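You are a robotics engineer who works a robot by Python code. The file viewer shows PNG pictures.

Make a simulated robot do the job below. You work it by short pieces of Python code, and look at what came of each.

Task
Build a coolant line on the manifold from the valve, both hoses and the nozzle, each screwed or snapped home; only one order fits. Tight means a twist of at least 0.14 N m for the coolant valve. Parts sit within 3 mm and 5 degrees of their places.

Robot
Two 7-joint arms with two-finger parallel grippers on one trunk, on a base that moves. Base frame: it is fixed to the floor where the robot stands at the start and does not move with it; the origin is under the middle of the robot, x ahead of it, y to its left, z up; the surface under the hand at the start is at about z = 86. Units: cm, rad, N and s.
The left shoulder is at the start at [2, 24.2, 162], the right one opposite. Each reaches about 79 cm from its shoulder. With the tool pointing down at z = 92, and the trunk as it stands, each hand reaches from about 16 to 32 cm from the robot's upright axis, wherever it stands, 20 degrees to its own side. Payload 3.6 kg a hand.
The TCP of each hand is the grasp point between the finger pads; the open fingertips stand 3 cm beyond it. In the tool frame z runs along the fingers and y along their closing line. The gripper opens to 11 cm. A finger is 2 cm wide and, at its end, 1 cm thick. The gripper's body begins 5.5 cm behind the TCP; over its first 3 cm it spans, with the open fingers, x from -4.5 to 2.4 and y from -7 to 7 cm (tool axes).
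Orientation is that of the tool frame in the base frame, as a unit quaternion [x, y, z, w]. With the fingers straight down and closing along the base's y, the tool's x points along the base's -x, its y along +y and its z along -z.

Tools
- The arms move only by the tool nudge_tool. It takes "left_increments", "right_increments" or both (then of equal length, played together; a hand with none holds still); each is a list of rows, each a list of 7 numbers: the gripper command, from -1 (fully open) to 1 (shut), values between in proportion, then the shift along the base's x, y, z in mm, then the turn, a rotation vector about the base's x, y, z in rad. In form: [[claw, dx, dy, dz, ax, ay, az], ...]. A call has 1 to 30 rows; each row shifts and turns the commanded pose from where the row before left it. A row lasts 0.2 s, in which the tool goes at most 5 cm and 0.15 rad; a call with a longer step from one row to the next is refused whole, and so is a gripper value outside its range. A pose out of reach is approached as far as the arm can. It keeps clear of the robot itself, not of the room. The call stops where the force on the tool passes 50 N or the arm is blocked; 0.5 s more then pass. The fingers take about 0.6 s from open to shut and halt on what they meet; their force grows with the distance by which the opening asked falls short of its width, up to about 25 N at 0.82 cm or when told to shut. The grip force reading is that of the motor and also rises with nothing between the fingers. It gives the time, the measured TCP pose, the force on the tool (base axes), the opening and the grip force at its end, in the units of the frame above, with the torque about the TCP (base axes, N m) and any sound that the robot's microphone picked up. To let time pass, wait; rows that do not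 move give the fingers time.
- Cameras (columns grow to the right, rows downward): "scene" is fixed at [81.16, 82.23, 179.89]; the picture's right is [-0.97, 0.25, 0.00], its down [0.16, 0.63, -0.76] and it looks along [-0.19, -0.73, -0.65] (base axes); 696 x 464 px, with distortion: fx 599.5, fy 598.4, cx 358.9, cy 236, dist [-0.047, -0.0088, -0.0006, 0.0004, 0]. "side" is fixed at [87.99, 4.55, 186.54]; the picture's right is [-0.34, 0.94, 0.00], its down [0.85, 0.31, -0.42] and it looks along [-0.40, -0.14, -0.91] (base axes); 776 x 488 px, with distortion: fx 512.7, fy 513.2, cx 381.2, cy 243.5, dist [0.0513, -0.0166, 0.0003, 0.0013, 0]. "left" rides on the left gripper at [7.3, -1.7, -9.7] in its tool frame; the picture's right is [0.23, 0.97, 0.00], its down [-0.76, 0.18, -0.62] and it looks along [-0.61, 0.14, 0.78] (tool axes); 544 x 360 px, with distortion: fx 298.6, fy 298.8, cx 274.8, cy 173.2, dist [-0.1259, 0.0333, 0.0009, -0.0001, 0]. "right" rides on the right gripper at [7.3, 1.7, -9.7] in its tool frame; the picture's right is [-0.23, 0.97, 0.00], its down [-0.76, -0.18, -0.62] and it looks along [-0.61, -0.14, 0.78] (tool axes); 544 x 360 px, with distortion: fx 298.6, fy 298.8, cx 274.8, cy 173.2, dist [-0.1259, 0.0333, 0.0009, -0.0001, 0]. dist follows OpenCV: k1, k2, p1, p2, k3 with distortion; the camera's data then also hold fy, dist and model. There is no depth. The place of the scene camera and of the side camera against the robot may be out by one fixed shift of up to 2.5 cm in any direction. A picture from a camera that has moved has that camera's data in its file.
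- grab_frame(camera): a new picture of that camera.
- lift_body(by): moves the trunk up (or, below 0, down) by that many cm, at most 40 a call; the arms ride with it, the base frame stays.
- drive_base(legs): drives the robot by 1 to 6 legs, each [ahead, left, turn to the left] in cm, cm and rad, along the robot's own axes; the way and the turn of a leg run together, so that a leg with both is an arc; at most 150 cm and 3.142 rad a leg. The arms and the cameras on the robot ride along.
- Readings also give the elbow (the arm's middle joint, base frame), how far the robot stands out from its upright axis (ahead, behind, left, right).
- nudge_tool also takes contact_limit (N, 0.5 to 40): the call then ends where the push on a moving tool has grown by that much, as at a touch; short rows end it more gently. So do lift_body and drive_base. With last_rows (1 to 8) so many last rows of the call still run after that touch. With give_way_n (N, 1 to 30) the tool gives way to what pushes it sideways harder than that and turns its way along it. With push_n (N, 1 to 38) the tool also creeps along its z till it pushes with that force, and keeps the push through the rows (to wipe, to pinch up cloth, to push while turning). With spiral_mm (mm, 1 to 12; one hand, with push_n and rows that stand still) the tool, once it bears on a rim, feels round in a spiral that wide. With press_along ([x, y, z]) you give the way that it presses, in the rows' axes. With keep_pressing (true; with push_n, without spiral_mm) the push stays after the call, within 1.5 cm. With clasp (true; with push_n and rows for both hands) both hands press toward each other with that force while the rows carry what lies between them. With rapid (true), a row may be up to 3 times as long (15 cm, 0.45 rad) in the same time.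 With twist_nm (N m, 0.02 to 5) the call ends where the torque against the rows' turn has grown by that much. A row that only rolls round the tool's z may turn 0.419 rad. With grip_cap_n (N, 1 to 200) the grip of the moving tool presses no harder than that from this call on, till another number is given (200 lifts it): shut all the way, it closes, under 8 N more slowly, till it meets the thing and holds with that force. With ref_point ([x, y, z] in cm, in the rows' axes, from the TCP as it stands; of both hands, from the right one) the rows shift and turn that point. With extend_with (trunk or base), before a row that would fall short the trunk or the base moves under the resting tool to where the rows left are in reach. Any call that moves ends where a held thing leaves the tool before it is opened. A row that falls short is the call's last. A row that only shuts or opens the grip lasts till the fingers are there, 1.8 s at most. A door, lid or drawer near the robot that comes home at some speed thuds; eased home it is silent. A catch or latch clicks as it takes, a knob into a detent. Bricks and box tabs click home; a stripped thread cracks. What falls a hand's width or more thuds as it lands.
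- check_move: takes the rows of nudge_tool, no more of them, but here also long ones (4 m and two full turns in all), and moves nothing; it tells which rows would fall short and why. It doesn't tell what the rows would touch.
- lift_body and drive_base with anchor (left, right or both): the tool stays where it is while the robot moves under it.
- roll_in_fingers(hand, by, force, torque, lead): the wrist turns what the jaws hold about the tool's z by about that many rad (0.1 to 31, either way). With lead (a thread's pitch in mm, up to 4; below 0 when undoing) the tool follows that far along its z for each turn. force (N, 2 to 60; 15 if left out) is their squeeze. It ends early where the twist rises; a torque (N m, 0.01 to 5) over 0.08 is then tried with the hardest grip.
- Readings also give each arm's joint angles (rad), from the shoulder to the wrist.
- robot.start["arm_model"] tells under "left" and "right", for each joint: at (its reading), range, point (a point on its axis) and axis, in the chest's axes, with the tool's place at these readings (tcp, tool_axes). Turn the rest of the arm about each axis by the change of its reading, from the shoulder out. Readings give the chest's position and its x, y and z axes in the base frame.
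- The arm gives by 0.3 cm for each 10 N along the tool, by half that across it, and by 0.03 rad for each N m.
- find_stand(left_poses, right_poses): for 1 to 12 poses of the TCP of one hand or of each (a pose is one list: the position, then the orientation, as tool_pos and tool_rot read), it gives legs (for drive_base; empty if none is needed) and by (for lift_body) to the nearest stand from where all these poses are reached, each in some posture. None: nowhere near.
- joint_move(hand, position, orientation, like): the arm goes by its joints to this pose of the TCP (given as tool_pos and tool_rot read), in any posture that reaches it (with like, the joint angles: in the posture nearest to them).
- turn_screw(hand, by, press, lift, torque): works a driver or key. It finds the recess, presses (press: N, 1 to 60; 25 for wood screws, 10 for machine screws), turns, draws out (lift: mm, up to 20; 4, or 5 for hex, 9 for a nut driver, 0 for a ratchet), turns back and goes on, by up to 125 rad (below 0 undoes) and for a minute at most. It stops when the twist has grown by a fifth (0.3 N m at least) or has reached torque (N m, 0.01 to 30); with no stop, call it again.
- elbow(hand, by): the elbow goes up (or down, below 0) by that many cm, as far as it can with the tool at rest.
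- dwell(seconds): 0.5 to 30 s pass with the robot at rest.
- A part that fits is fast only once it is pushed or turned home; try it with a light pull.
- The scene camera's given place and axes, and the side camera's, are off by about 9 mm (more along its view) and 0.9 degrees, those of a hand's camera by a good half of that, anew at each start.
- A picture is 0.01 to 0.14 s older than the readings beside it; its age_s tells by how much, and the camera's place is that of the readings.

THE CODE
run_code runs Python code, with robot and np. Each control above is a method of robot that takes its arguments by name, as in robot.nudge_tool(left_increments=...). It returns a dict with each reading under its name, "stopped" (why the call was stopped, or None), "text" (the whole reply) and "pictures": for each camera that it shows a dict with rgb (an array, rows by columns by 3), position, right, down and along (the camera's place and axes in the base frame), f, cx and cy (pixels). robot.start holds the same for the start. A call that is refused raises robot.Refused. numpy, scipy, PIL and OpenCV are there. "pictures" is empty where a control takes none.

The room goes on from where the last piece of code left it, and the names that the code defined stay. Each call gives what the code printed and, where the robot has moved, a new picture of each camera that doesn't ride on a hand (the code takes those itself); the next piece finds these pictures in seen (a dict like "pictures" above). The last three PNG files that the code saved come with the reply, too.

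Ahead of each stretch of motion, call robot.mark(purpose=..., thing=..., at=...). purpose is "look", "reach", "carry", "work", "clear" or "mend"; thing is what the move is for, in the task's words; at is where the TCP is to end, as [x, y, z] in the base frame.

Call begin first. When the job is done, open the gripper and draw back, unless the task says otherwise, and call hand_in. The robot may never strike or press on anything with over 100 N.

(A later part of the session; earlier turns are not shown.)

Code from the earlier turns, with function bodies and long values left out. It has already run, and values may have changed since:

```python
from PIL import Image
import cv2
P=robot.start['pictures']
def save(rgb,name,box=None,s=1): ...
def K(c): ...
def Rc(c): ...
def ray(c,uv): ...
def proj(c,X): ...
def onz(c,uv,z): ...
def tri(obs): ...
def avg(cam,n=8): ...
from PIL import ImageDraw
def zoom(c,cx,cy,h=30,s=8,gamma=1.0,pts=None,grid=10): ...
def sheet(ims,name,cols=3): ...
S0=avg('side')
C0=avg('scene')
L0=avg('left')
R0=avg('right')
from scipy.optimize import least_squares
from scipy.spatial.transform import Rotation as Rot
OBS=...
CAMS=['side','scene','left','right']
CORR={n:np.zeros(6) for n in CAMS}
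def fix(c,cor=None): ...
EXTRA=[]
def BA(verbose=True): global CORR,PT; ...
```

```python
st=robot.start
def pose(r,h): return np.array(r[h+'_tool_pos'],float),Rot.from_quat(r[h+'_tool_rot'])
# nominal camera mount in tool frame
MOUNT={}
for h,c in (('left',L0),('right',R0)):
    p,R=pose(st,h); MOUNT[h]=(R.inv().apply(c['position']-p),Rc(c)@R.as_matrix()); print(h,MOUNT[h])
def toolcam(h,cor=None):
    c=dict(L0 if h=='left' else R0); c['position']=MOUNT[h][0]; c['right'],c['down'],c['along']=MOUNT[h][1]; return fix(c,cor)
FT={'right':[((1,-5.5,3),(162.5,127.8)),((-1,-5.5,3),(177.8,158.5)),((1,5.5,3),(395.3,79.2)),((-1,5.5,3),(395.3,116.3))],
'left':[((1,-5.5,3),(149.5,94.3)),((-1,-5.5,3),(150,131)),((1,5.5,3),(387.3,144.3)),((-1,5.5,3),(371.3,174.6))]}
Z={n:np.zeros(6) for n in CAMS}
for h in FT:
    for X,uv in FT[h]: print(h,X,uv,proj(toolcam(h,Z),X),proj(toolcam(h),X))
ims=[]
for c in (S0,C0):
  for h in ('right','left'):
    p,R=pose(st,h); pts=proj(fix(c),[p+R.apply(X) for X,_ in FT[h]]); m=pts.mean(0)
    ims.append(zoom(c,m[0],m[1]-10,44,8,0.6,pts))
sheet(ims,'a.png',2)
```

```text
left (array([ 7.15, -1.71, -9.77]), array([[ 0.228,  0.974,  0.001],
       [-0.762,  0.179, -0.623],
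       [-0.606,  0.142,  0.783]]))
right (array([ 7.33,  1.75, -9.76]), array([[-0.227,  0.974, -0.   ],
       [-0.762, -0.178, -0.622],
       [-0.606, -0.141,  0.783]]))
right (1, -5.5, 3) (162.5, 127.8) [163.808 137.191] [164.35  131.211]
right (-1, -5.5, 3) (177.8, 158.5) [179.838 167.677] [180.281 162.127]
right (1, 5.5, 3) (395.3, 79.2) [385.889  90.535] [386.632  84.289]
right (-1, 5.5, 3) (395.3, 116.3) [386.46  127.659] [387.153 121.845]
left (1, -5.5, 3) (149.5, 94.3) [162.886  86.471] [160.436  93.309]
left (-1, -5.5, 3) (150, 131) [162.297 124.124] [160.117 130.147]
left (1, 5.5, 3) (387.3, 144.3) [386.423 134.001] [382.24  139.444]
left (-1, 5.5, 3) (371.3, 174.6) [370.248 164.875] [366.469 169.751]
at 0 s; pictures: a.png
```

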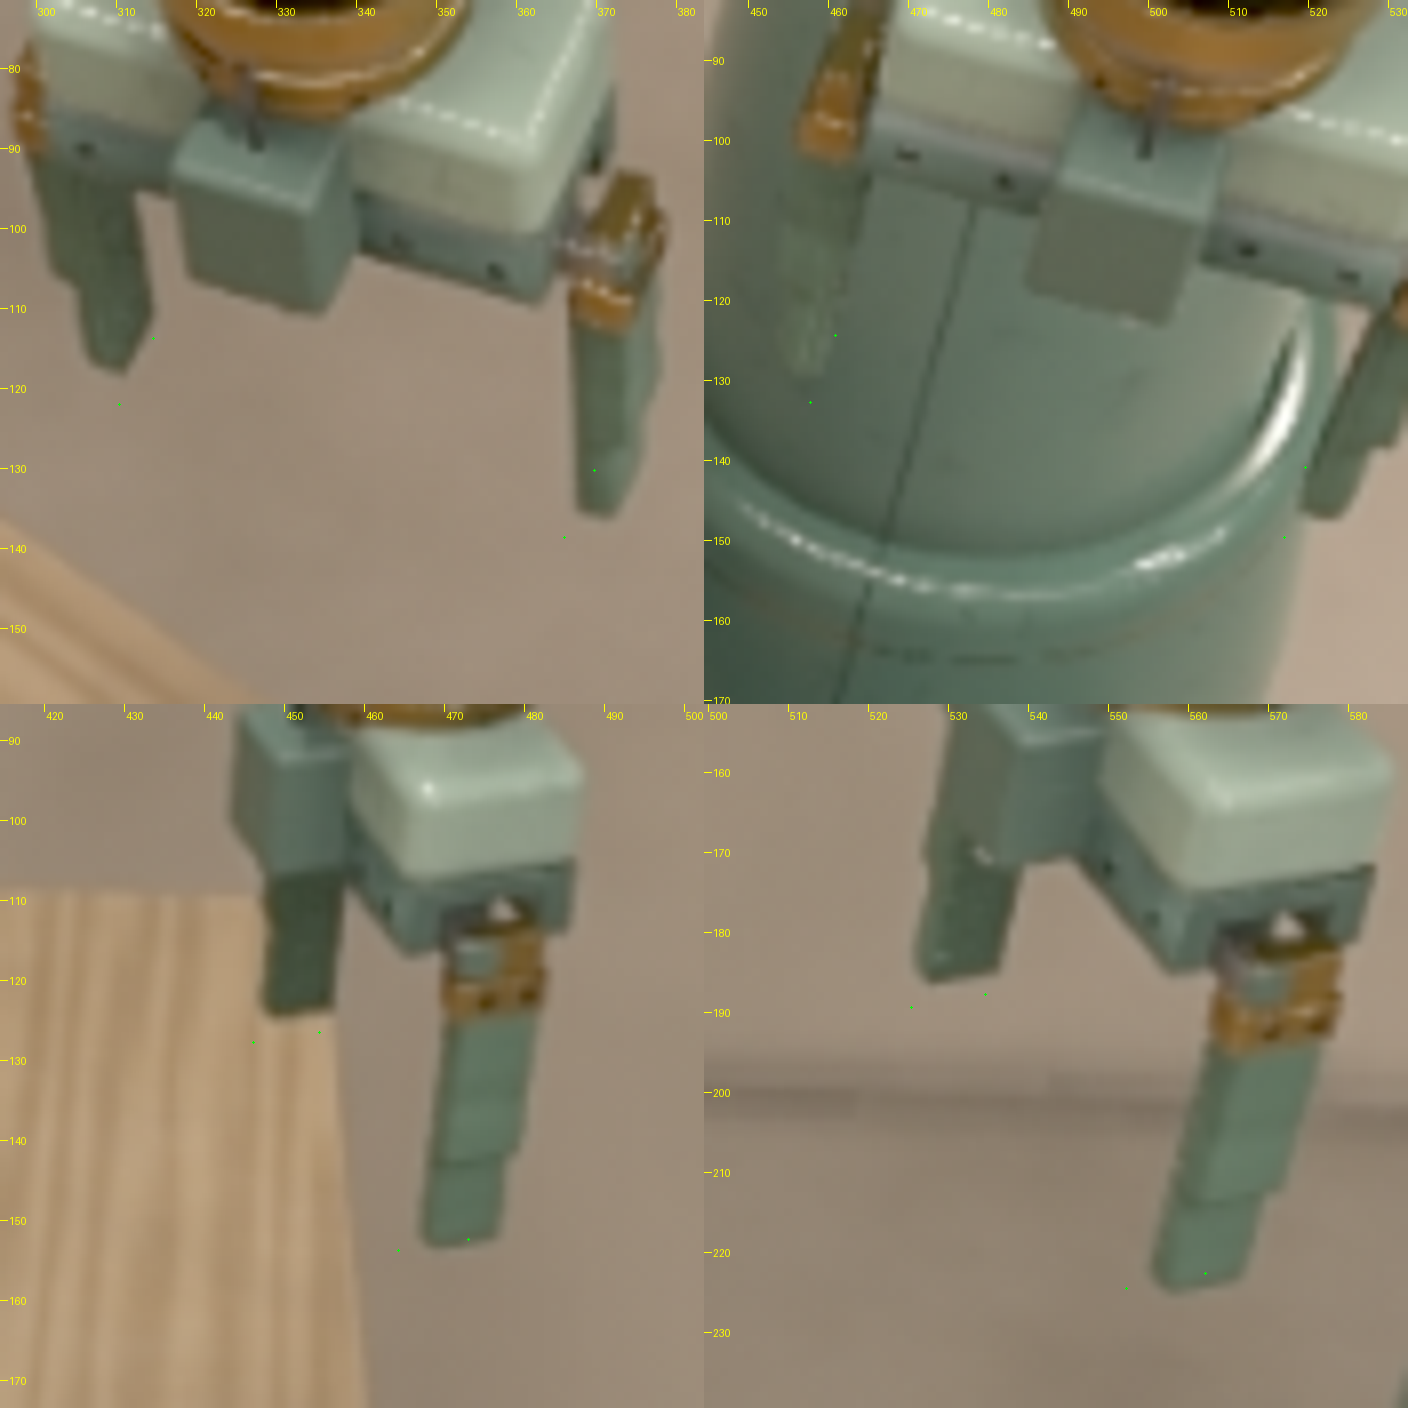

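```python
FF=[(S0,'right',(-1,-1),(310.8,118.3)),(S0,'right',(1,-1),(314.6,110.3)),(S0,'right',(-1,1),(367.6,135.8)),(S0,'left',(-1,1),(519,146.8)),
(C0,'right',(-1,-1),(447.3,124.8)),(C0,'right',(1,-1),(456,123.6)),(C0,'left',(-1,-1),(525.8,186.4)),(C0,'left',(1,-1),(536,185))]
G=np.array([1,5.5,3.])
def BA(verbose=True):
    global CORR,PT,G
    names=list(OBS); X0=[tri([(fix(c),uv) for c,uv in OBS[n]])[0] for n in names]
    x0=np.concatenate([CORR[n] for n in CAMS]+X0+[G])
    def res(x):
        cor={n:x[6*i:6*i+6] for i,n in enumerate(CAMS)}; r=[]; g=x[-3:]
        for n in CAMS:
            s_t,sr=(1.3,0.012) if n in('side','scene') else (0.35,0.007)
            r+=list(cor[n][:3]/s_t)+list(cor[n][3:]/sr)
        r+=list((g-[1,5.5,3])/[0.1,0.2,0.2])
        cache={}
        for i,n in enumerate(names):
            X=x[24+3*i:27+3*i]
            for c,uv in OBS[n]:
                if id(c) not in cache: cache[id(c)]=fix(c,cor)
                r+=list((proj(cache[id(c)],X)-uv)/(0.4 if c['name'] in('side','scene') else c.get('sig',0.8)))
        for h in FT:
            tc=toolcam(h,cor)
            for X,uv in FT[h]: r+=list((proj(tc,np.sign(X)*g)-uv)/0.7)
        for c,h,sg,uv in FF:
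            p,R=pose(st,h); r+=list((proj(cache[id(c)],p+R.apply(g*[sg[0],sg[1],1]))-uv)/0.7)
        pts={n:x[24+3*i:27+3*i] for i,n in enumerate(names)}
        for f in EXTRA: r+=list(f(cor,pts))
        return np.array(r)
    s=least_squares(res,x0,loss='soft_l1',f_scale=2); x=s.x
    CORR={n:x[6*i:6*i+6] for i,n in enumerate(CAMS)}; G=x[-3:]
    PT={n:x[24+3*i:27+3*i] for i,n in enumerate(names)}
    sd=np.sqrt(np.diag(np.linalg.inv(s.jac.T@s.jac)))
    if verbose:
        print('cost',s.cost,len(s.fun),'G',G,sd[-3:])
        for i,n in enumerate(CAMS): print(n,CORR[n][:3],np.degrees(CORR[n][3:]))
        for i,n in enumerate(names): print(n,PT[n],sd[24+3*i:27+3*i].round(2),'maxres',max(np.abs(proj(fix(c),PT[n])-uv).max() for c,uv in OBS[n]).round(1))
OBS['W3']=[(S0,(220.5,216.8)),(C0,(360.6,170.4))]
OBS['W2']=[(S0,(235.8,201)),(C0,(379.4,171))]
OBS['W4']=[(S0,(203.3,204.6)),(C0,(361.8,159.5))]
def flat(cor,p):
    r=[]
    for g in (['S1','S2','S3','S4'],['P1','P2','P3','P4'],['B1','B2','B3','B4','hole'],['W2','W3','W4']):
        z=np.array([p[k][2] for k in g]); r+=list((z-z.mean())/0.03)
    return r
EXTRA=[flat]
BA()
for h in FT:
    for X,uv in FT[h]: print(h,X,proj(toolcam(h),np.sign(X)*G)-uv)
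for c,h,sg,uv in FF:
    p,R=pose(st,h); print(proj(fix(c),p+R.apply(G*[sg[0],sg[1],1]))-uv)
```

```text
cost 17.109770418794437 195 G [0.967 5.678 2.875] [0.016 0.055 0.177]
side [0.662 0.907 0.551] [-0.461 -0.132 -0.118]
scene [-1.077  0.387 -0.185] [-0.656 -0.989  0.598]
left [ 0.294 -0.395  0.315] [ 0.04  -0.098 -0.152]
right [-0.177  0.641  0.193] [ 0.359  0.075 -0.234]
hole [ 54.604 -16.929  89.972] [0.13 0.1  0.24] maxres 0.3
S1 [ 50.433 -20.583  86.762] [0.13 0.11 0.25] maxres 0.4
S2 [ 53.44  -11.411  86.769] [0.13 0.1  0.25] maxres 0.4
S3 [ 58.769 -13.189  86.77 ] [0.14 0.11 0.25] maxres 0.5
S4 [ 55.772 -22.455  86.766] [0.15 0.12 0.25] maxres 0.1
P1 [ 48.944 -21.329  86.612] [0.13 0.11 0.25] maxres 0.1
P2 [52.738 -9.991 86.606] [0.13 0.1  0.25] maxres 0.7
P3 [ 60.231 -12.463  86.609] [0.15 0.11 0.25] maxres 0.4
P4 [ 56.456 -23.81   86.617] [0.14 0.13 0.25] maxres 0.5
B1 [ 51.684 -18.588  89.967] [0.12 0.1  0.24] maxres 0.2
B2 [ 53.282 -13.777  89.968] [0.13 0.1  0.24] maxres 0.1
B3 [ 57.497 -15.165  89.965] [0.13 0.11 0.24] maxres 0.2
B4 [ 55.902 -19.99   89.967] [0.13 0.11 0.24] maxres 0.2
vtop [ 48.936 -46.672  92.665] [0.18 0.3  0.39] maxres 0.0
ntop [66.608 24.219 91.362] [0.2  0.17 0.31] maxres 0.1
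Aball [ 38.499 -13.682  87.334] [0.1  0.09 0.24] maxres 0.9
Bball [55.044  9.922 87.636] [0.15 0.13 0.26] maxres 0.6
W3 [ 52.008 -44.839  87.277] [0.17 0.29 0.38] maxres 0.3
W2 [ 47.33  -43.465  87.271] [0.17 0.28 0.38] maxres 0.3
W4 [ 50.543 -49.712  87.276] [0.18 0.32 0.38] maxres 0.2
right (1, -5.5, 3) [-0.287  0.086]
right (-1, -5.5, 3) [-0.     0.115]
right (1, 5.5, 3) [ 0.069 -0.139]
right (-1, 5.5, 3) [-0.039  0.166]
left (1, -5.5, 3) [0.069 0.076]
left (-1, -5.5, 3) [0.062 0.273]
left (1, 5.5, 3) [ 0.084 -0.05 ]
left (-1, 5.5, 3) [-0.157 -0.392]
[-0.062  0.177]
[0.204 0.292]
[ 0.294 -0.041]
[-0.108  0.164]
[0.441 0.286]
[-0.235  0.3  ]
[ 0.726 -0.044]
[-0.467 -0.193]
at 0 s; pictures: none, as the robot has not moved
```

```python
def rect(c,O,ax,s0,s1,hw=2.5,ppc=60,gamma=0.8):
    c2=fix(c); ax=np.array(ax,float); ax/=np.linalg.norm(ax); O=np.array(O,float)
    v=O+ax*(s0+s1)/2-c2['position']; n=np.cross(ax,v); n/=np.linalg.norm(n)
    ss=np.arange(s1,s0,-1/ppc); tt=np.arange(-hw,hw,1/ppc)
    X=O+ss[:,None,None]*ax+tt[None,:,None]*n
    uv=proj(c2,X.reshape(-1,3)).reshape(len(ss),len(tt),2).astype(np.float32)
    a=cv2.remap(np.asarray(c['rgb'],np.float32),uv[...,0],uv[...,1],cv2.INTER_CUBIC)
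    im=Image.fromarray((255*(np.clip(a,0,255)/255)**gamma).astype(np.uint8)); d=ImageDraw.Draw(im)
    for s in range(int(np.ceil(s0)),int(s1)+1):
        y=(s1-s)*ppc; d.line([(0,y),(12,y)],fill='yellow'); d.text((14,y-5),str(s),fill='yellow')
        for t in range(-2,3): d.ellipse([(t+hw)*ppc-1,y-1,(t+hw)*ppc+1,y+1],fill='lime')
    d.text((30,3),'%s %.0f'%(c['name'],np.degrees(np.arccos(-v@ax/np.linalg.norm(v)))),fill='white')
    return im
zA,zB=87.35,87.6
print(onz(fix(S0),(362,238.5),zA),onz(fix(R0),(357.5,111),zA),onz(fix(C0),(417,240.5),zA))
print(onz(fix(S0),(426,287.3),zB),onz(fix(L0),(222,194),zB))
As=onz(fix(R0),(357.5,111),zA); Bs=(onz(fix(S0),(426,287.3),zB)+onz(fix(L0),(222,194),zB))/2
Ab=onz(fix(R0),(358.8,46.2),zA); Bb=PT['Bball'].copy(); Bb[2]=zB
print(As,Ab,np.linalg.norm(Ab-As),Bs,Bb,np.linalg.norm(Bb-Bs))
sheet([rect(R0,As,Ab-As,-1,11),rect(S0,As,Ab-As,-1,11),rect(C0,As,Ab-As,-1,11),rect(L0,Bs,Bb-Bs,-1,11),rect(S0,Bs,Bb-Bs,-1,11)],'a.png',5)
V=PT['vtop']*[1,1,0]+[0,0,86];N=PT['ntop']*[1,1,0]+[0,0,86]
sheet([rect(S0,V,[0,0,1],-2,9),rect(C0,V,[0,0,1],-2,9,3),rect(S0,N,[0,0,1],-2,9),rect(C0,N,[0,0,1],-2,9),rect(L0,N,[0,0,1],-2,9)],'b.png',5)
for uv in [(197,70),(661,391),(612,487),(0,226),(172,455)]: print(onz(fix(S0),uv,86))
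print(tri([(fix(S0),(223,191)),(fix(C0),(378,158))]))
```

```text
[ 46.406 -14.338  87.35 ] [ 46.406 -14.389  87.35 ] [ 46.354 -14.364  87.35 ]
[52.268  1.761 87.6  ] [52.342  1.89  87.6  ]
[ 46.406 -14.389  87.35 ] [ 38.401 -13.656  87.35 ] 8.038313211277973 [52.305  1.826 87.6  ] [55.044  9.922 87.6  ] 8.547246774585526
[ 16.483 -69.945  86.   ]
[56.078 48.79  86.   ]
[75.349 42.902 86.   ]
[ 69.402 -88.085  86.   ]
[ 97.06  -31.206  86.   ]
(array([ 46.995, -46.063,  89.551]), [array([ 0. , -0.1]), array([-0.1,  0. ])])
at 0 s; pictures: a.png, b.png
```

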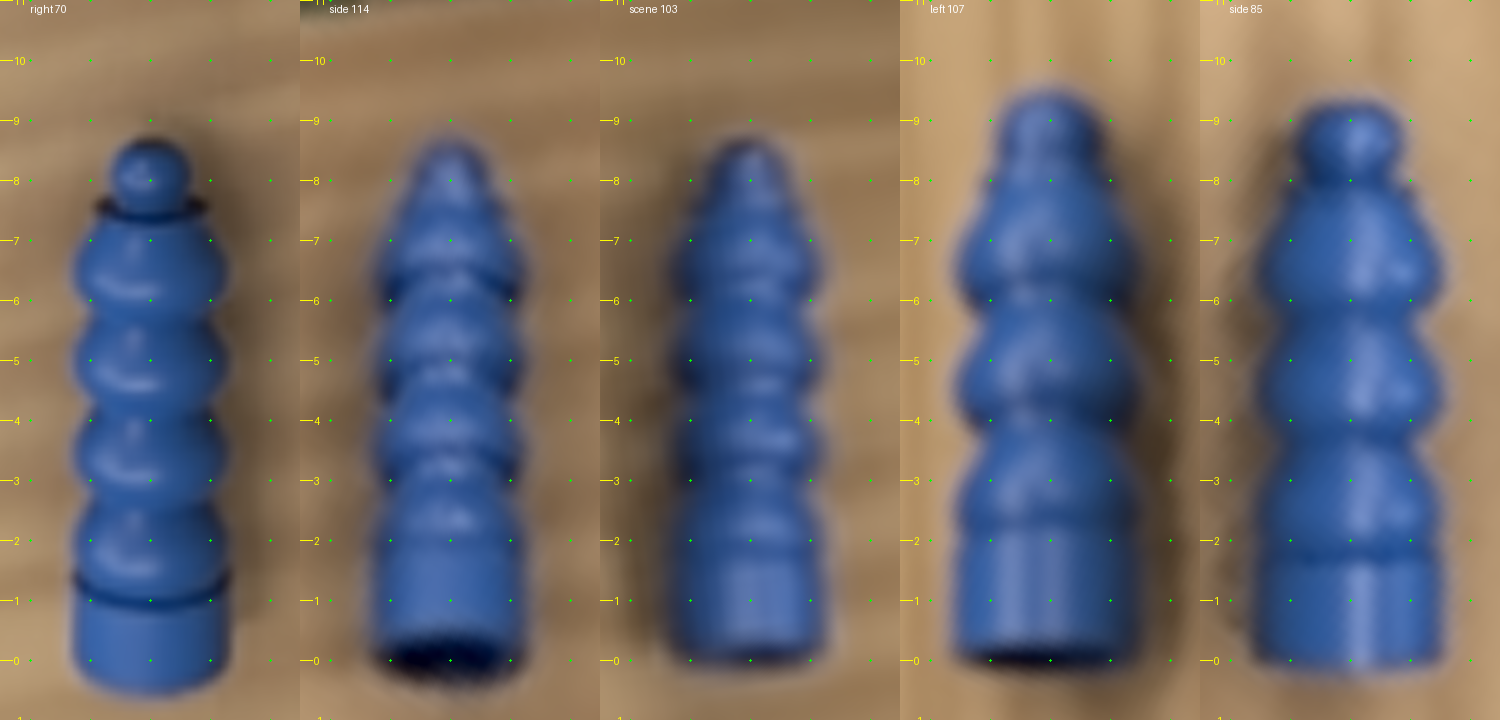

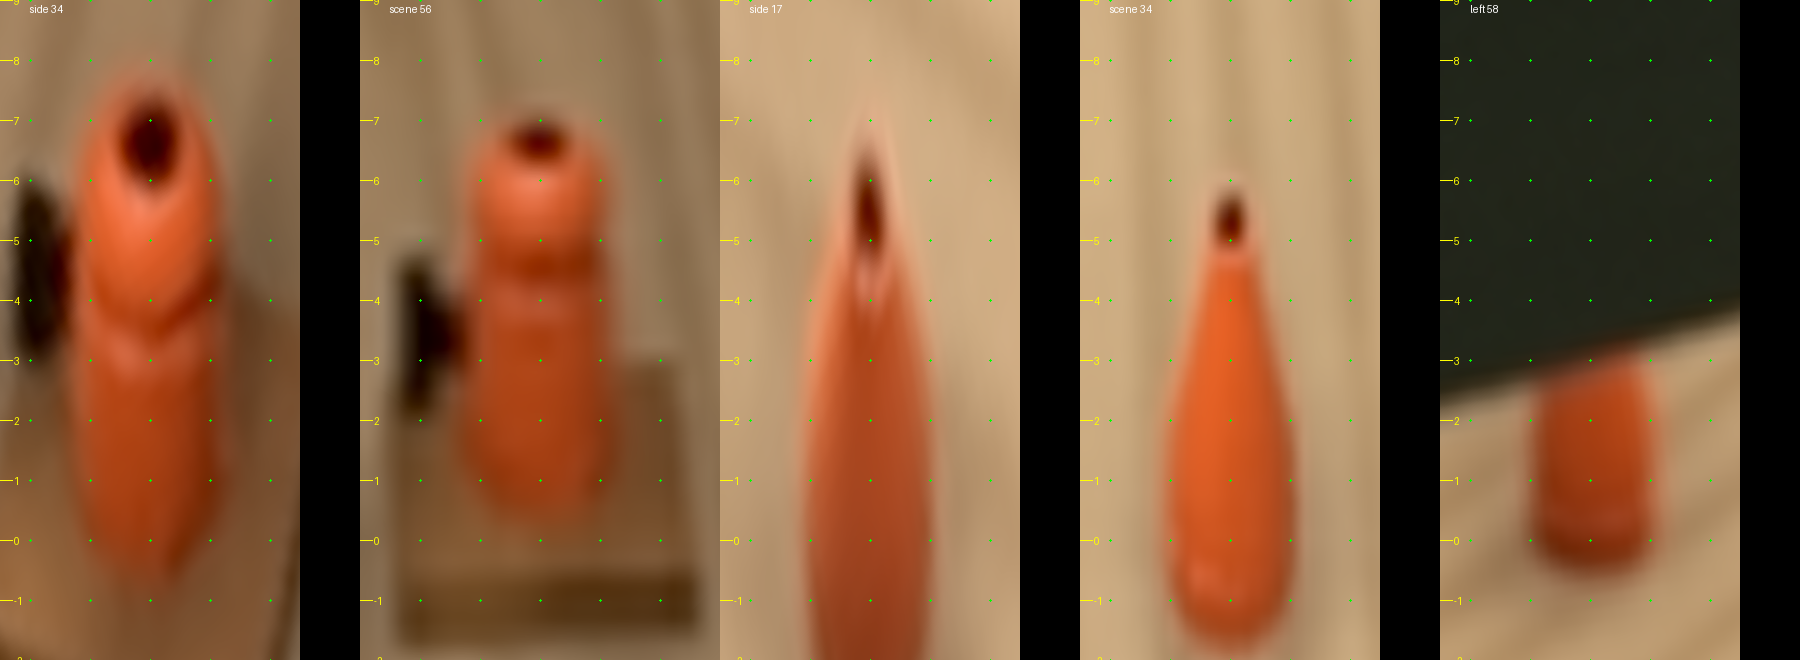

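```python
AM=st['arm_model']
def fk(h,q):
    m=AM[h]; R=np.eye(3); t=np.zeros(3); pts=[]
    for i in range(7):
        p=np.array(m['point'][i]); pts.append(R@p+t)
        Ri=Rot.from_rotvec(np.array(m['axis'][i])*(q[i]-m['at'][i])).as_matrix()
        t=R@(p-Ri@p)+t; R=R@Ri
    return R@np.array(m['tcp'])+t, R@np.array(m['tool_axes']).T, pts
def ik(h,p,R,chest,q0,w=0.05):
    cp,cR=chest; pl=cR.inv().apply(np.array(p)-cp); Rl=(cR.inv()*R)
    lo,hi=np.array(AM[h]['range']).T
    def f(q):
        a,B,_=fk(h,q); return np.r_[a-pl,30*(Rot.from_matrix(B)*Rl.inv()).as_rotvec(),w*(q-q0)]
    s=least_squares(f,np.clip(q0,lo+.01,hi-.01),bounds=(lo,hi)); return s.x,np.linalg.norm(s.fun[:6])
def frame(a,x):
    a=np.array(a,float);a/=np.linalg.norm(a);x=np.array(x,float);x-=a*(a@x);x/=np.linalg.norm(x)
    return Rot.from_matrix(np.array([x,np.cross(a,x),a]).T)
ez=np.array([0,0,1.])
def hd(deg): return np.array([np.cos(np.radians(deg)),np.sin(np.radians(deg)),0])
def tilt(yaw,t): # fingers lean t deg from straight down toward heading yaw; camera behind/below
    h=hd(yaw);t=np.radians(t); return frame(-np.cos(t)*ez+np.sin(t)*h,-np.cos(t)*h-np.sin(t)*ez)
dA=(Ab-As)/np.linalg.norm(Ab-As); dB=(Bb-Bs)/np.linalg.norm(Bb-Bs)
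yA=np.degrees(np.arctan2(dA[1],dA[0]));yB=np.degrees(np.arctan2(dB[1],dB[0]));print(yA,yB)
H=PT['hole'].copy()
def gp(c,R,dz=2.0): return np.array(c)-R.apply([0,0,dz]),R
poses={'right':[('vg',([48.94,-46.67,92.5],tilt(-18,0))),('vp',([H[0],H[1],95],tilt(-18,0))),('Ag',gp(As+dA*4.2,tilt(yA,-45))),('Ap',gp([H[0],H[1],106.2],tilt(30,45)))],
'left':[('Bg',gp(Bs+dB*5.5,tilt(yB,-45))),('Bp',gp([H[0],H[1],99.4],tilt(-65,45))),('Ng',gp([66.6,24.2,87.5],tilt(-10,30))),('Np',gp([H[0],H[1],111],tilt(-55,30)))]}
rng=np.random.default_rng(0)
for (bx,by,th,dz) in [(0,0,0,-32),(7.6,-2.5,-0.32,-28),(9,1,-0.25,-28)]:
    ch=(np.array([bx,by,162+dz]),Rot.from_rotvec([0,0,th])); print('stand',bx,by,th,dz)
    for h in poses:
        for n,(p,R) in poses[h]:
            best=None
            for j7 in (0,-2.5,2.5):
                q0=np.array(AM[h]['at']); q0[0]=0.8;q0[1]=0.5;q0[3]=1; q0[6]=j7 if j7 else q0[6]
                q,e=ik(h,p,R,ch,q0)
                if best is None or e<best[1]-0.02: best=(q,e)
            q,e=best; print(' ',h,n,q.round(2),round(e,2),'elbow',(ch[0]+ch[1].apply(fk(h,q)[2][3])).round(0))
r=robot.find_stand(left_poses=[list(map(float,np.r_[p,R.as_quat()])) for n,(p,R) in poses['left']],right_poses=[list(map(float,np.r_[p,R.as_quat()])) for n,(p,R) in poses['right']]);print(r['text'])
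save(255*(C0['rgb']/255)**0.6,'a.png',(400,0,696,464),3)
```

```text
174.77342855252257 71.31028304119022
stand 0 0 0 -32
  right vg [ 0.66  0.43  0.08  1.01  1.04 -2.16  0.77] 0.0 elbow [ 22. -38. 110.]
  right vp [ 0.79 -0.1  -0.09  1.    0.81 -2.26  1.26] 0.0 elbow [ 26. -21. 110.]
  right Ag [ 0.02  0.26 -0.64  1.91  0.07 -1.43 -1.89] 0.0 elbow [  5. -31. 100.]
  right Ap [ 0.51  0.31 -0.26  1.85  1.12 -1.75  0.46] 0.0 elbow [ 19. -33. 105.]
  left Bg [ 1.02 -0.05 -0.    0.19  1.26 -1.76  1.68] 2.54 elbow [ 30.  23. 116.]
  left Bp [ 0.86 -0.24 -0.73  0.93  1.07 -1.19 -0.15] 0.0 elbow [ 26.  15. 112.]
  left Ng [ 0.95  0.17 -0.59  0.51  0.87 -0.99  0.2 ] 0.0 elbow [ 29.  28. 114.]
  left Np [ 1.15 -0.39 -0.65  0.87  1.09 -1.74  0.4 ] 0.0 elbow [ 29.  11. 121.]
stand 7.6 -2.5 -0.32 -28
  right vg [ 0.71  0.18 -0.17  0.94  0.91 -2.    0.69] 0.0 elbow [ 21. -38. 113.]
  right vp [ 0.75 -0.34 -0.36  0.84  0.69 -2.03  1.17] 0.0 elbow [ 26. -22. 115.]
  right Ag [ 0.05  0.17 -0.96  1.75 -0.08 -1.27 -1.92] 0.0 elbow [  4. -30. 103.]
  right Ap [ 0.5   0.11 -0.58  1.8   1.   -1.62  0.38] 0.0 elbow [ 18. -33. 108.]
  left Bg [ 0.28  0.43 -0.15  1.23  1.83 -1.85  2.08] 0.0 elbow [ 31.  28. 107.]
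  left Bp [ 0.58  0.37 -0.88  1.71  0.93 -1.19  0.43] 0.0 elbow [ 37.  23. 110.]
  left Ng [ 0.24  0.84 -0.49  1.45  0.91 -1.03  0.76] 0.0 elbow [ 31.  39. 113.]
  left Np [ 0.81  0.16 -0.76  1.77  1.31 -2.09  1.02] 0.0 elbow [ 41.  15. 114.]
stand 9 1 -0.25 -28
  right vg [ 0.62  0.3  -0.08  1.05  0.99 -2.06  0.68] 0.0 elbow [ 22. -37. 111.]
  right vp [ 0.61 -0.24 -0.27  1.12  0.76 -2.22  1.21] 0.0 elbow [ 26. -20. 111.]
  right Ag [-0.04  0.28 -0.85  1.87 -0.07 -1.25 -1.93] 0.0 elbow [  4. -29. 103.]
  right Ap [ 0.42  0.25 -0.47  1.93  1.07 -1.65  0.38] 0.0 elbow [ 18. -33. 107.]
  left Bg [ 0.34  0.31 -0.21  1.22  1.73 -1.85  2.12] 0.0 elbow [ 31.  29. 107.]
  left Bp [ 0.64  0.2  -0.96  1.59  0.89 -1.19  0.43] 0.0 elbow [ 37.  23. 110.]
  left Ng [ 0.34  0.73 -0.59  1.46  0.84 -1.12  0.83] 0.0 elbow [ 32.  40. 112.]
  left Np [ 0.84 -0.02 -0.8   1.63  1.22 -2.05  0.97] 0.0 elbow [ 40.  15. 115.]
legs: [[7.5, 0.0, 0.0]]
by: -40.0
at 0 s; pictures: scene, side, a.png
```

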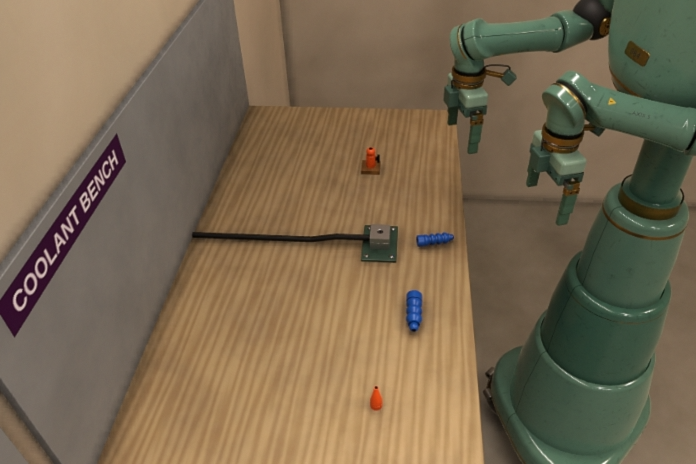

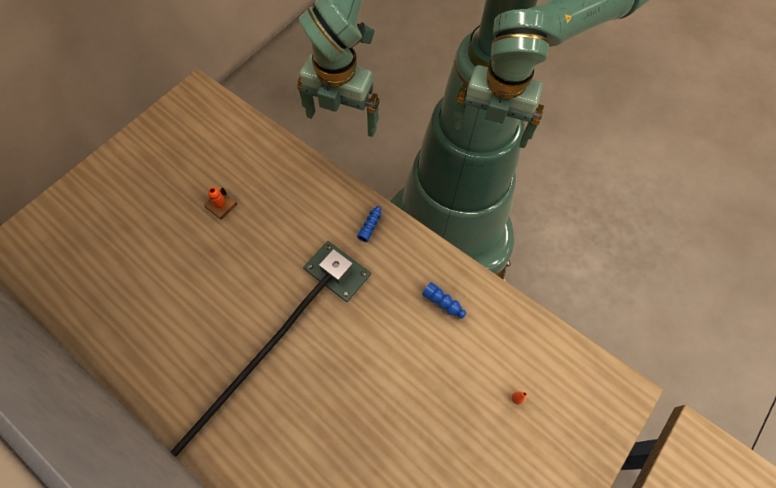

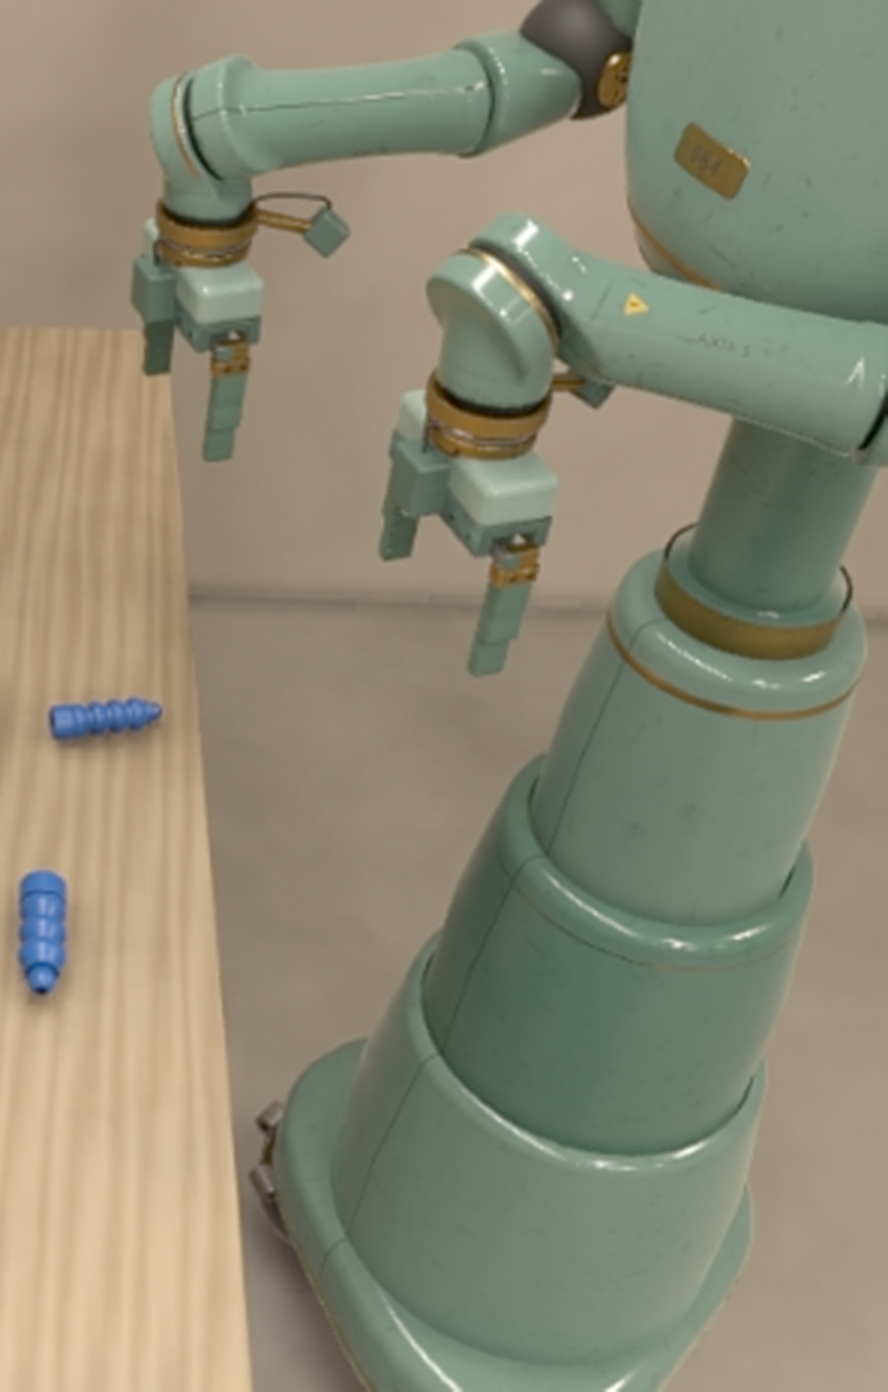

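```python
def show(r,hs=('left','right')):
    global last; last=r
    print('t',r['time_s'],'stopped',r['stopped'])
    for h in hs:
        print(' ',h,r[h+'_tool_pos'],r[h+'_tool_rot'],'F',r[h+'_wrist_force'],'T',r[h+'_wrist_torque'],'w',r[h+'_width'],'g',r[h+'_grip_force'],'q',r[h+'_joint angles'],'el',r[h+'_elbow'])
    for k in r:
        if k not in st: print('  ',k,r[k])
    print('  chest',r['chest position'],r['robot x, y, heading'])
    return r
robot.mark(purpose='reach',thing='coolant valve',at=[48.9,-46.7,92.5])
r=show(robot.drive_base(legs=[[9,2,-0.25]])); print(r['text'])
```

```text
t 2.3 stopped None
  left [37.34, -1.87, 111.8] [0.123, 0.992, 0.0, 0.0] F [0.2, -0.1, -0.2] T [0.01, -0.01, 0.02] w 11.02 g 0.0 q [0.063, 0.028, -0.71, 1.634, 0.75, -2.047, 1.401] el [20.63, 21.73, 131.04]
  right [37.16, -29.07, 111.38] [0.123, 0.992, 0.0, 0.0] F [-0.9, -0.6, 0.3] T [0.01, -0.07, 0.02] w 11.0 g 0.2 q [0.033, 0.058, -0.124, 1.621, 0.737, -2.023, 0.801] el [8.4, -25.64, 131.0]
  chest [8.95, 0.78, 161.94] [9.21, 0.97, -0.245]
time_s: 2.3
left_tool_pos: [37.34, -1.87, 111.8]
left_tool_rot: [0.123, 0.992, 0.0, 0.0]
left_wrist_force: [0.2, -0.1, -0.2]
left_wrist_torque: [0.01, -0.01, 0.02]
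left_width: 11.02
left_grip_force: 0.0
left_joint angles: [0.063, 0.028, -0.71, 1.634, 0.75, -2.047, 1.401]
left_elbow: [20.63, 21.73, 131.04]
right_tool_pos: [37.16, -29.07, 111.38]
right_tool_rot: [0.123, 0.992, 0.0, 0.0]
right_wrist_force: [-0.9, -0.6, 0.3]
right_wrist_torque: [0.01, -0.07, 0.02]
right_width: 11.0
right_grip_force: 0.2
right_joint angles: [0.033, 0.058, -0.124, 1.621, 0.737, -2.023, 0.801]
right_elbow: [8.4, -25.64, 131.0]
trunk travel left (down, up): [-73.3, 3.0]
robot x, y, heading: [9.21, 0.97, -0.245]
stands out: [40.4, 32.6, 30.8, 30.8]
chest position: [8.95, 0.78, 161.94]
chest axes: [[0.9697, -0.2443, 0.0011], [0.2443, 0.9697, 0.0004], [-0.0012, -0.0001, 1.0]]
at 2 s; pictures: scene, side
```

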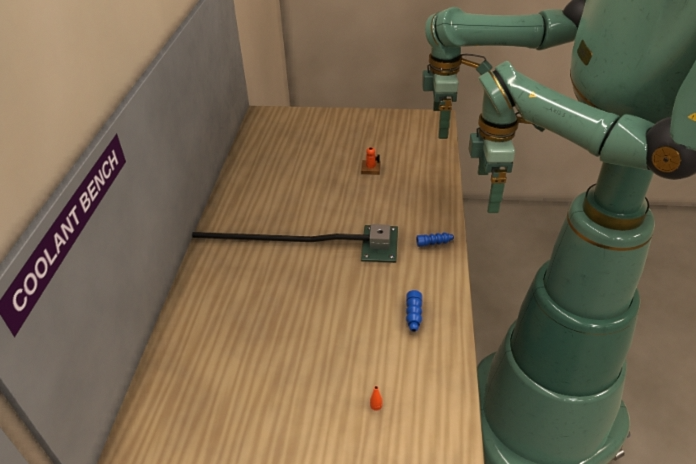

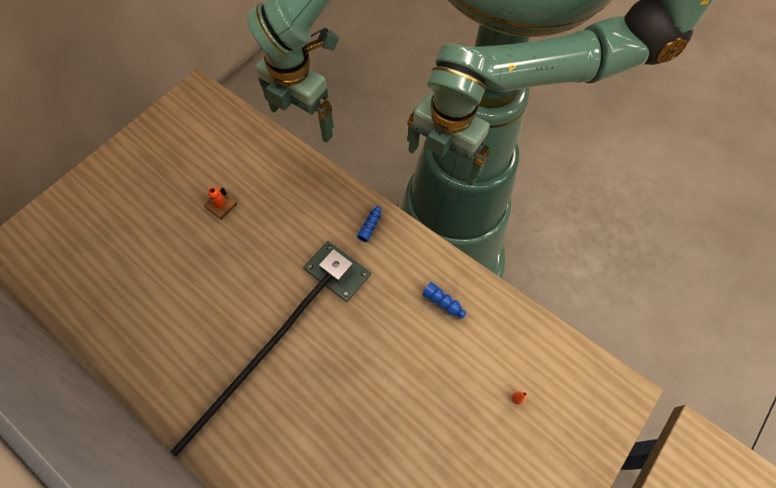

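```python
def snap(cam,n=5):
    c=avg(cam,n); c['name']=cam; c['r']=last; return c
L1=snap('left');R1=snap('right')
def over(c,name,s=2.5,gamma=0.8,extra=None):
    im=Image.fromarray((255*(np.clip(c['rgb'],0,255)/255)**gamma).astype(np.uint8)); im=im.resize((int(im.width*s),int(im.height*s)),Image.BICUBIC); d=ImageDraw.Draw(im)
    f=fix(c)
    for k,X in list(PT.items())+list((extra or {}).items()):
        q=Rc(f)@(np.array(X)-f['position'])
        if q[2]>0 and np.hypot(q[0],q[1])/q[2]<1.3:
            u,v=(proj(f,X)+.5)*s; d.ellipse([u-1.5,v-1.5,u+1.5,v+1.5],fill='lime'); d.text((u+4,v-4),k,fill='white')
    im.save(name)
over(L1,'l.png');over(R1,'r.png')
def gcmd(w): return float(np.clip(1-2*w/11,-1,1))
from scipy.spatial.transform import Slerp
from scipy.interpolate import CubicSpline,PchipInterpolator
def path(start,wps,g,n=None,vmax=3.5,wmax=0.13,g0=None,ease=True):
    ps=np.array([start[0]]+[np.array(w[0],float) for w in wps]); Rs=Rot.concatenate([start[1]]+[w[1] for w in wps])
    seg=[max(np.linalg.norm(ps[i+1]-ps[i])/vmax,(Rs[i+1]*Rs[i].inv()).magnitude()/wmax,1e-3) for i in range(len(wps))]
    T=np.r_[0,np.cumsum(seg)]; sp=PchipInterpolator(T,ps); sl=Slerp(T,Rs)
    m=n or max(2,int(np.ceil(T[-1]))+(2 if ease else 0))
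    w=np.ones(m)
    if ease and m>=4: w[0]=w[-1]=0.35; w[1]=w[-2]=0.75
    t=np.clip(np.r_[0,np.cumsum(w)]/w.sum()*T[-1],0,T[-1]); P_=sp(t);Q=sl(t)
    return [[float(g)]+[float(x) for x in np.r_[(P_[i+1]-P_[i])*10,(Q[i+1]*Q[i].inv()).as_rotvec()]] for i in range(m)]
def both(sl_,wl,gl,sr_,wr,gr,**k):
    n=max(len(path(sl_,wl,gl,**k)),len(path(sr_,wr,gr,**k))); return path(sl_,wl,gl,n,**k),path(sr_,wr,gr,n,**k)
RB=tilt(yB,-45)
a,b=both(pose(last,'left'),[([54,10,113],RB)],gcmd(6),pose(last,'right'),[([48.9,-46.6,115],tilt(-18,0))],gcmd(5))
print(len(a)); print(robot.check_move(left_increments=a,right_increments=b)['text'])
for h,c in (('left',L1),('right',R1)):
    p,R=pose(last,h); print(R.inv().apply(c['position']-p))
```

```text
15
every row is in reach
[ 7.31  -1.645 -9.75 ]
[ 7.5    1.731 -9.5  ]
at 2 s; pictures: scene, side, l.png, r.png
```

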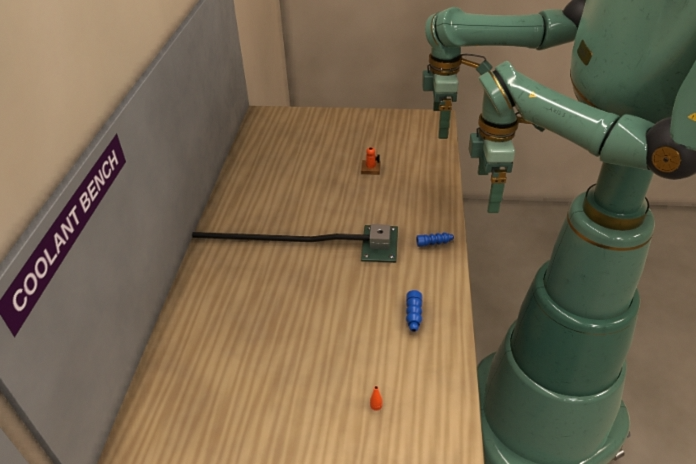

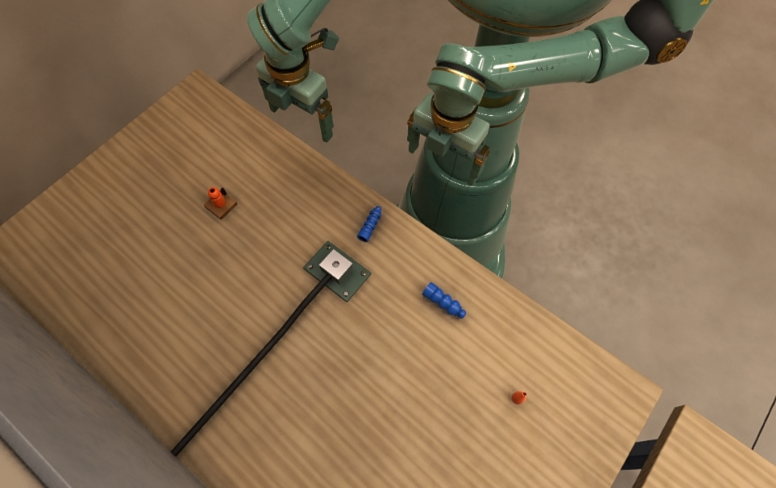

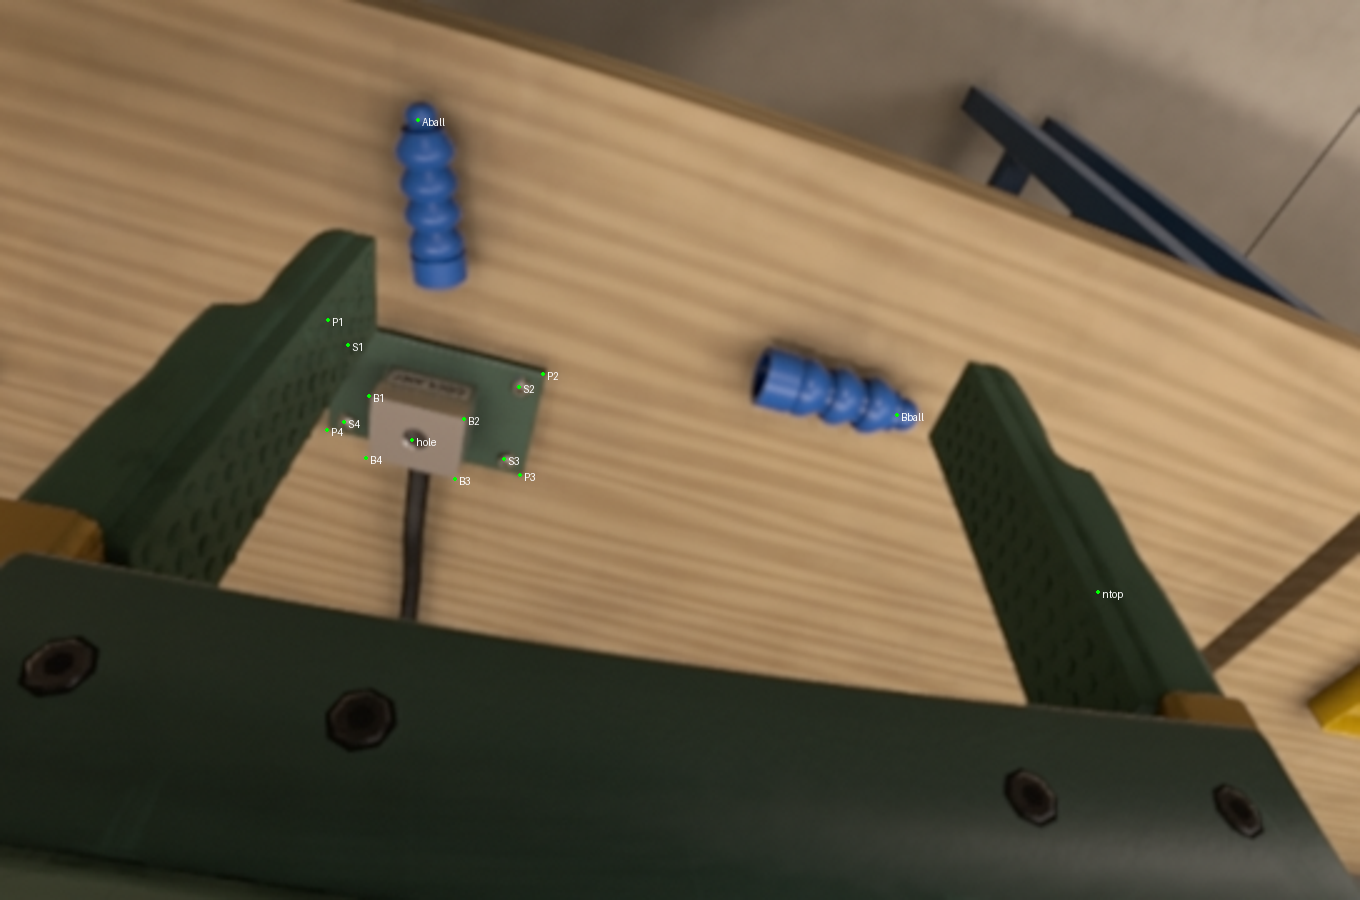

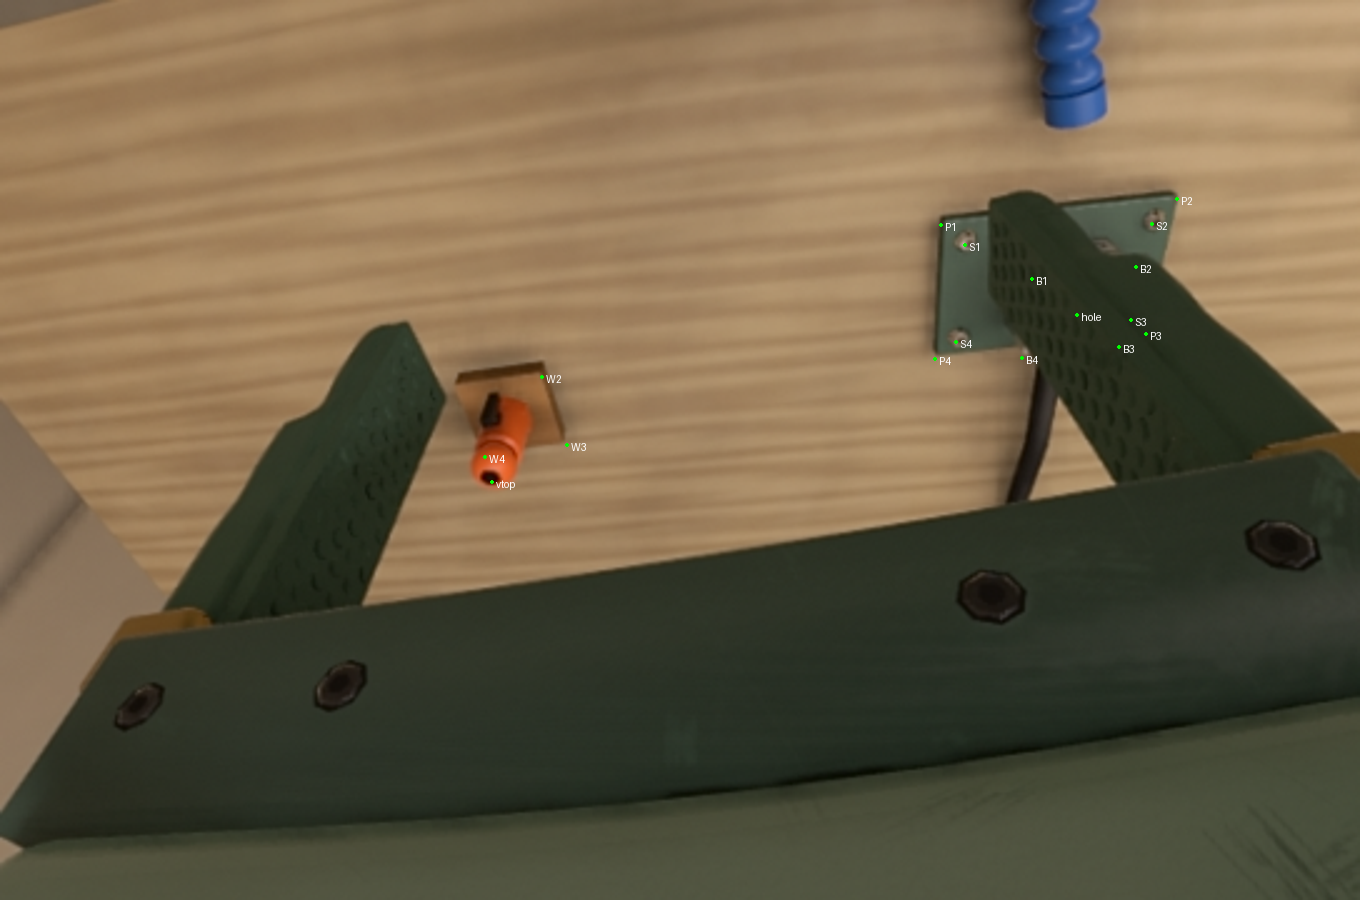

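```python
print(robot.grab_frame(camera='right').keys())
robot.mark(purpose='reach',thing='coolant valve',at=[48.9,-46.7,101])
r=show(robot.nudge_tool(left_increments=a,right_increments=b))
L2=snap('left');R2=snap('right')
if not r['stopped']:
    r=show(robot.lift_body(by=-15,anchor='both'))
if not r['stopped']:
    r=show(robot.lift_body(by=-13))
L3=snap('left');R3=snap('right')
over(L3,'l.png');over(R3,'r.png')
```

```text
dict_keys(['stopped', 'text', 'taken', 'pictures'])
t 5.8 stopped None
  left [54.0, 10.09, 113.03] [-0.539, 0.749, -0.224, -0.313] F [0.0, -0.2, -0.3] T [0.0, 0.03, 0.01] w 6.0 g 0.1 q [0.34, 0.086, 0.192, 1.068, 1.456, -2.047, 1.946] el [30.32, 23.61, 133.53]
  right [49.21, -46.71, 114.69] [0.154, 0.988, 0.001, -0.002] F [-1.2, -0.3, -0.3] T [0.01, -0.02, -0.02] w 5.01 g 0.1 q [0.639, 0.251, -0.049, 0.826, 0.785, -1.78, 0.483] el [23.22, -35.16, 139.27]
   left joints allow a turn about the tool's z of [4.887, -1.047]
   right joints allow a turn about the tool's z of [3.142, -3.665]
  chest [9.19, 0.74, 161.93] [9.19, 0.97, -0.245]
t 8.7 stopped None
  left [54.02, 10.08, 113.04] [-0.539, 0.749, -0.224, -0.313] F [-0.9, -0.3, 0.1] T [0.0, 0.03, -0.01] w 6.0 g 0.0 q [0.323, 0.246, 0.031, 1.595, 1.991, -2.412, 2.669] el [31.08, 28.23, 119.45]
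  right [49.21, -46.75, 114.73] [0.154, 0.988, 0.001, -0.002] F [0.0, -0.9, -0.5] T [0.01, -0.01, 0.0] w 5.01 g 0.0 q [0.688, 0.127, 0.232, 1.297, 1.033, -2.627, 0.869] el [24.78, -32.75, 125.02]
  chest [9.51, 0.65, 147.23] [9.19, 0.97, -0.245]
t 10.8 stopped None
  left [54.09, 10.03, 100.18] [-0.539, 0.75, -0.224, -0.311] F [-0.4, -0.3, -0.9] T [0.01, 0.0, 0.02] w 6.0 g 0.1 q [0.576, 0.848, -0.756, 1.665, 2.112, -1.456, 2.318] el [36.68, 41.64, 115.82]
  right [49.22, -46.5, 101.88] [0.154, 0.988, 0.001, -0.001] F [-0.2, 0.8, -0.3] T [-0.01, 0.02, 0.0] w 5.01 g 0.2 q [0.833, -0.175, 0.681, 1.379, 0.346, -2.463, 0.365] el [30.47, -25.73, 113.42]
  chest [10.66, 0.53, 133.98] [9.19, 0.97, -0.245]
at 11 s; pictures: scene, side, l.png, r.png
```

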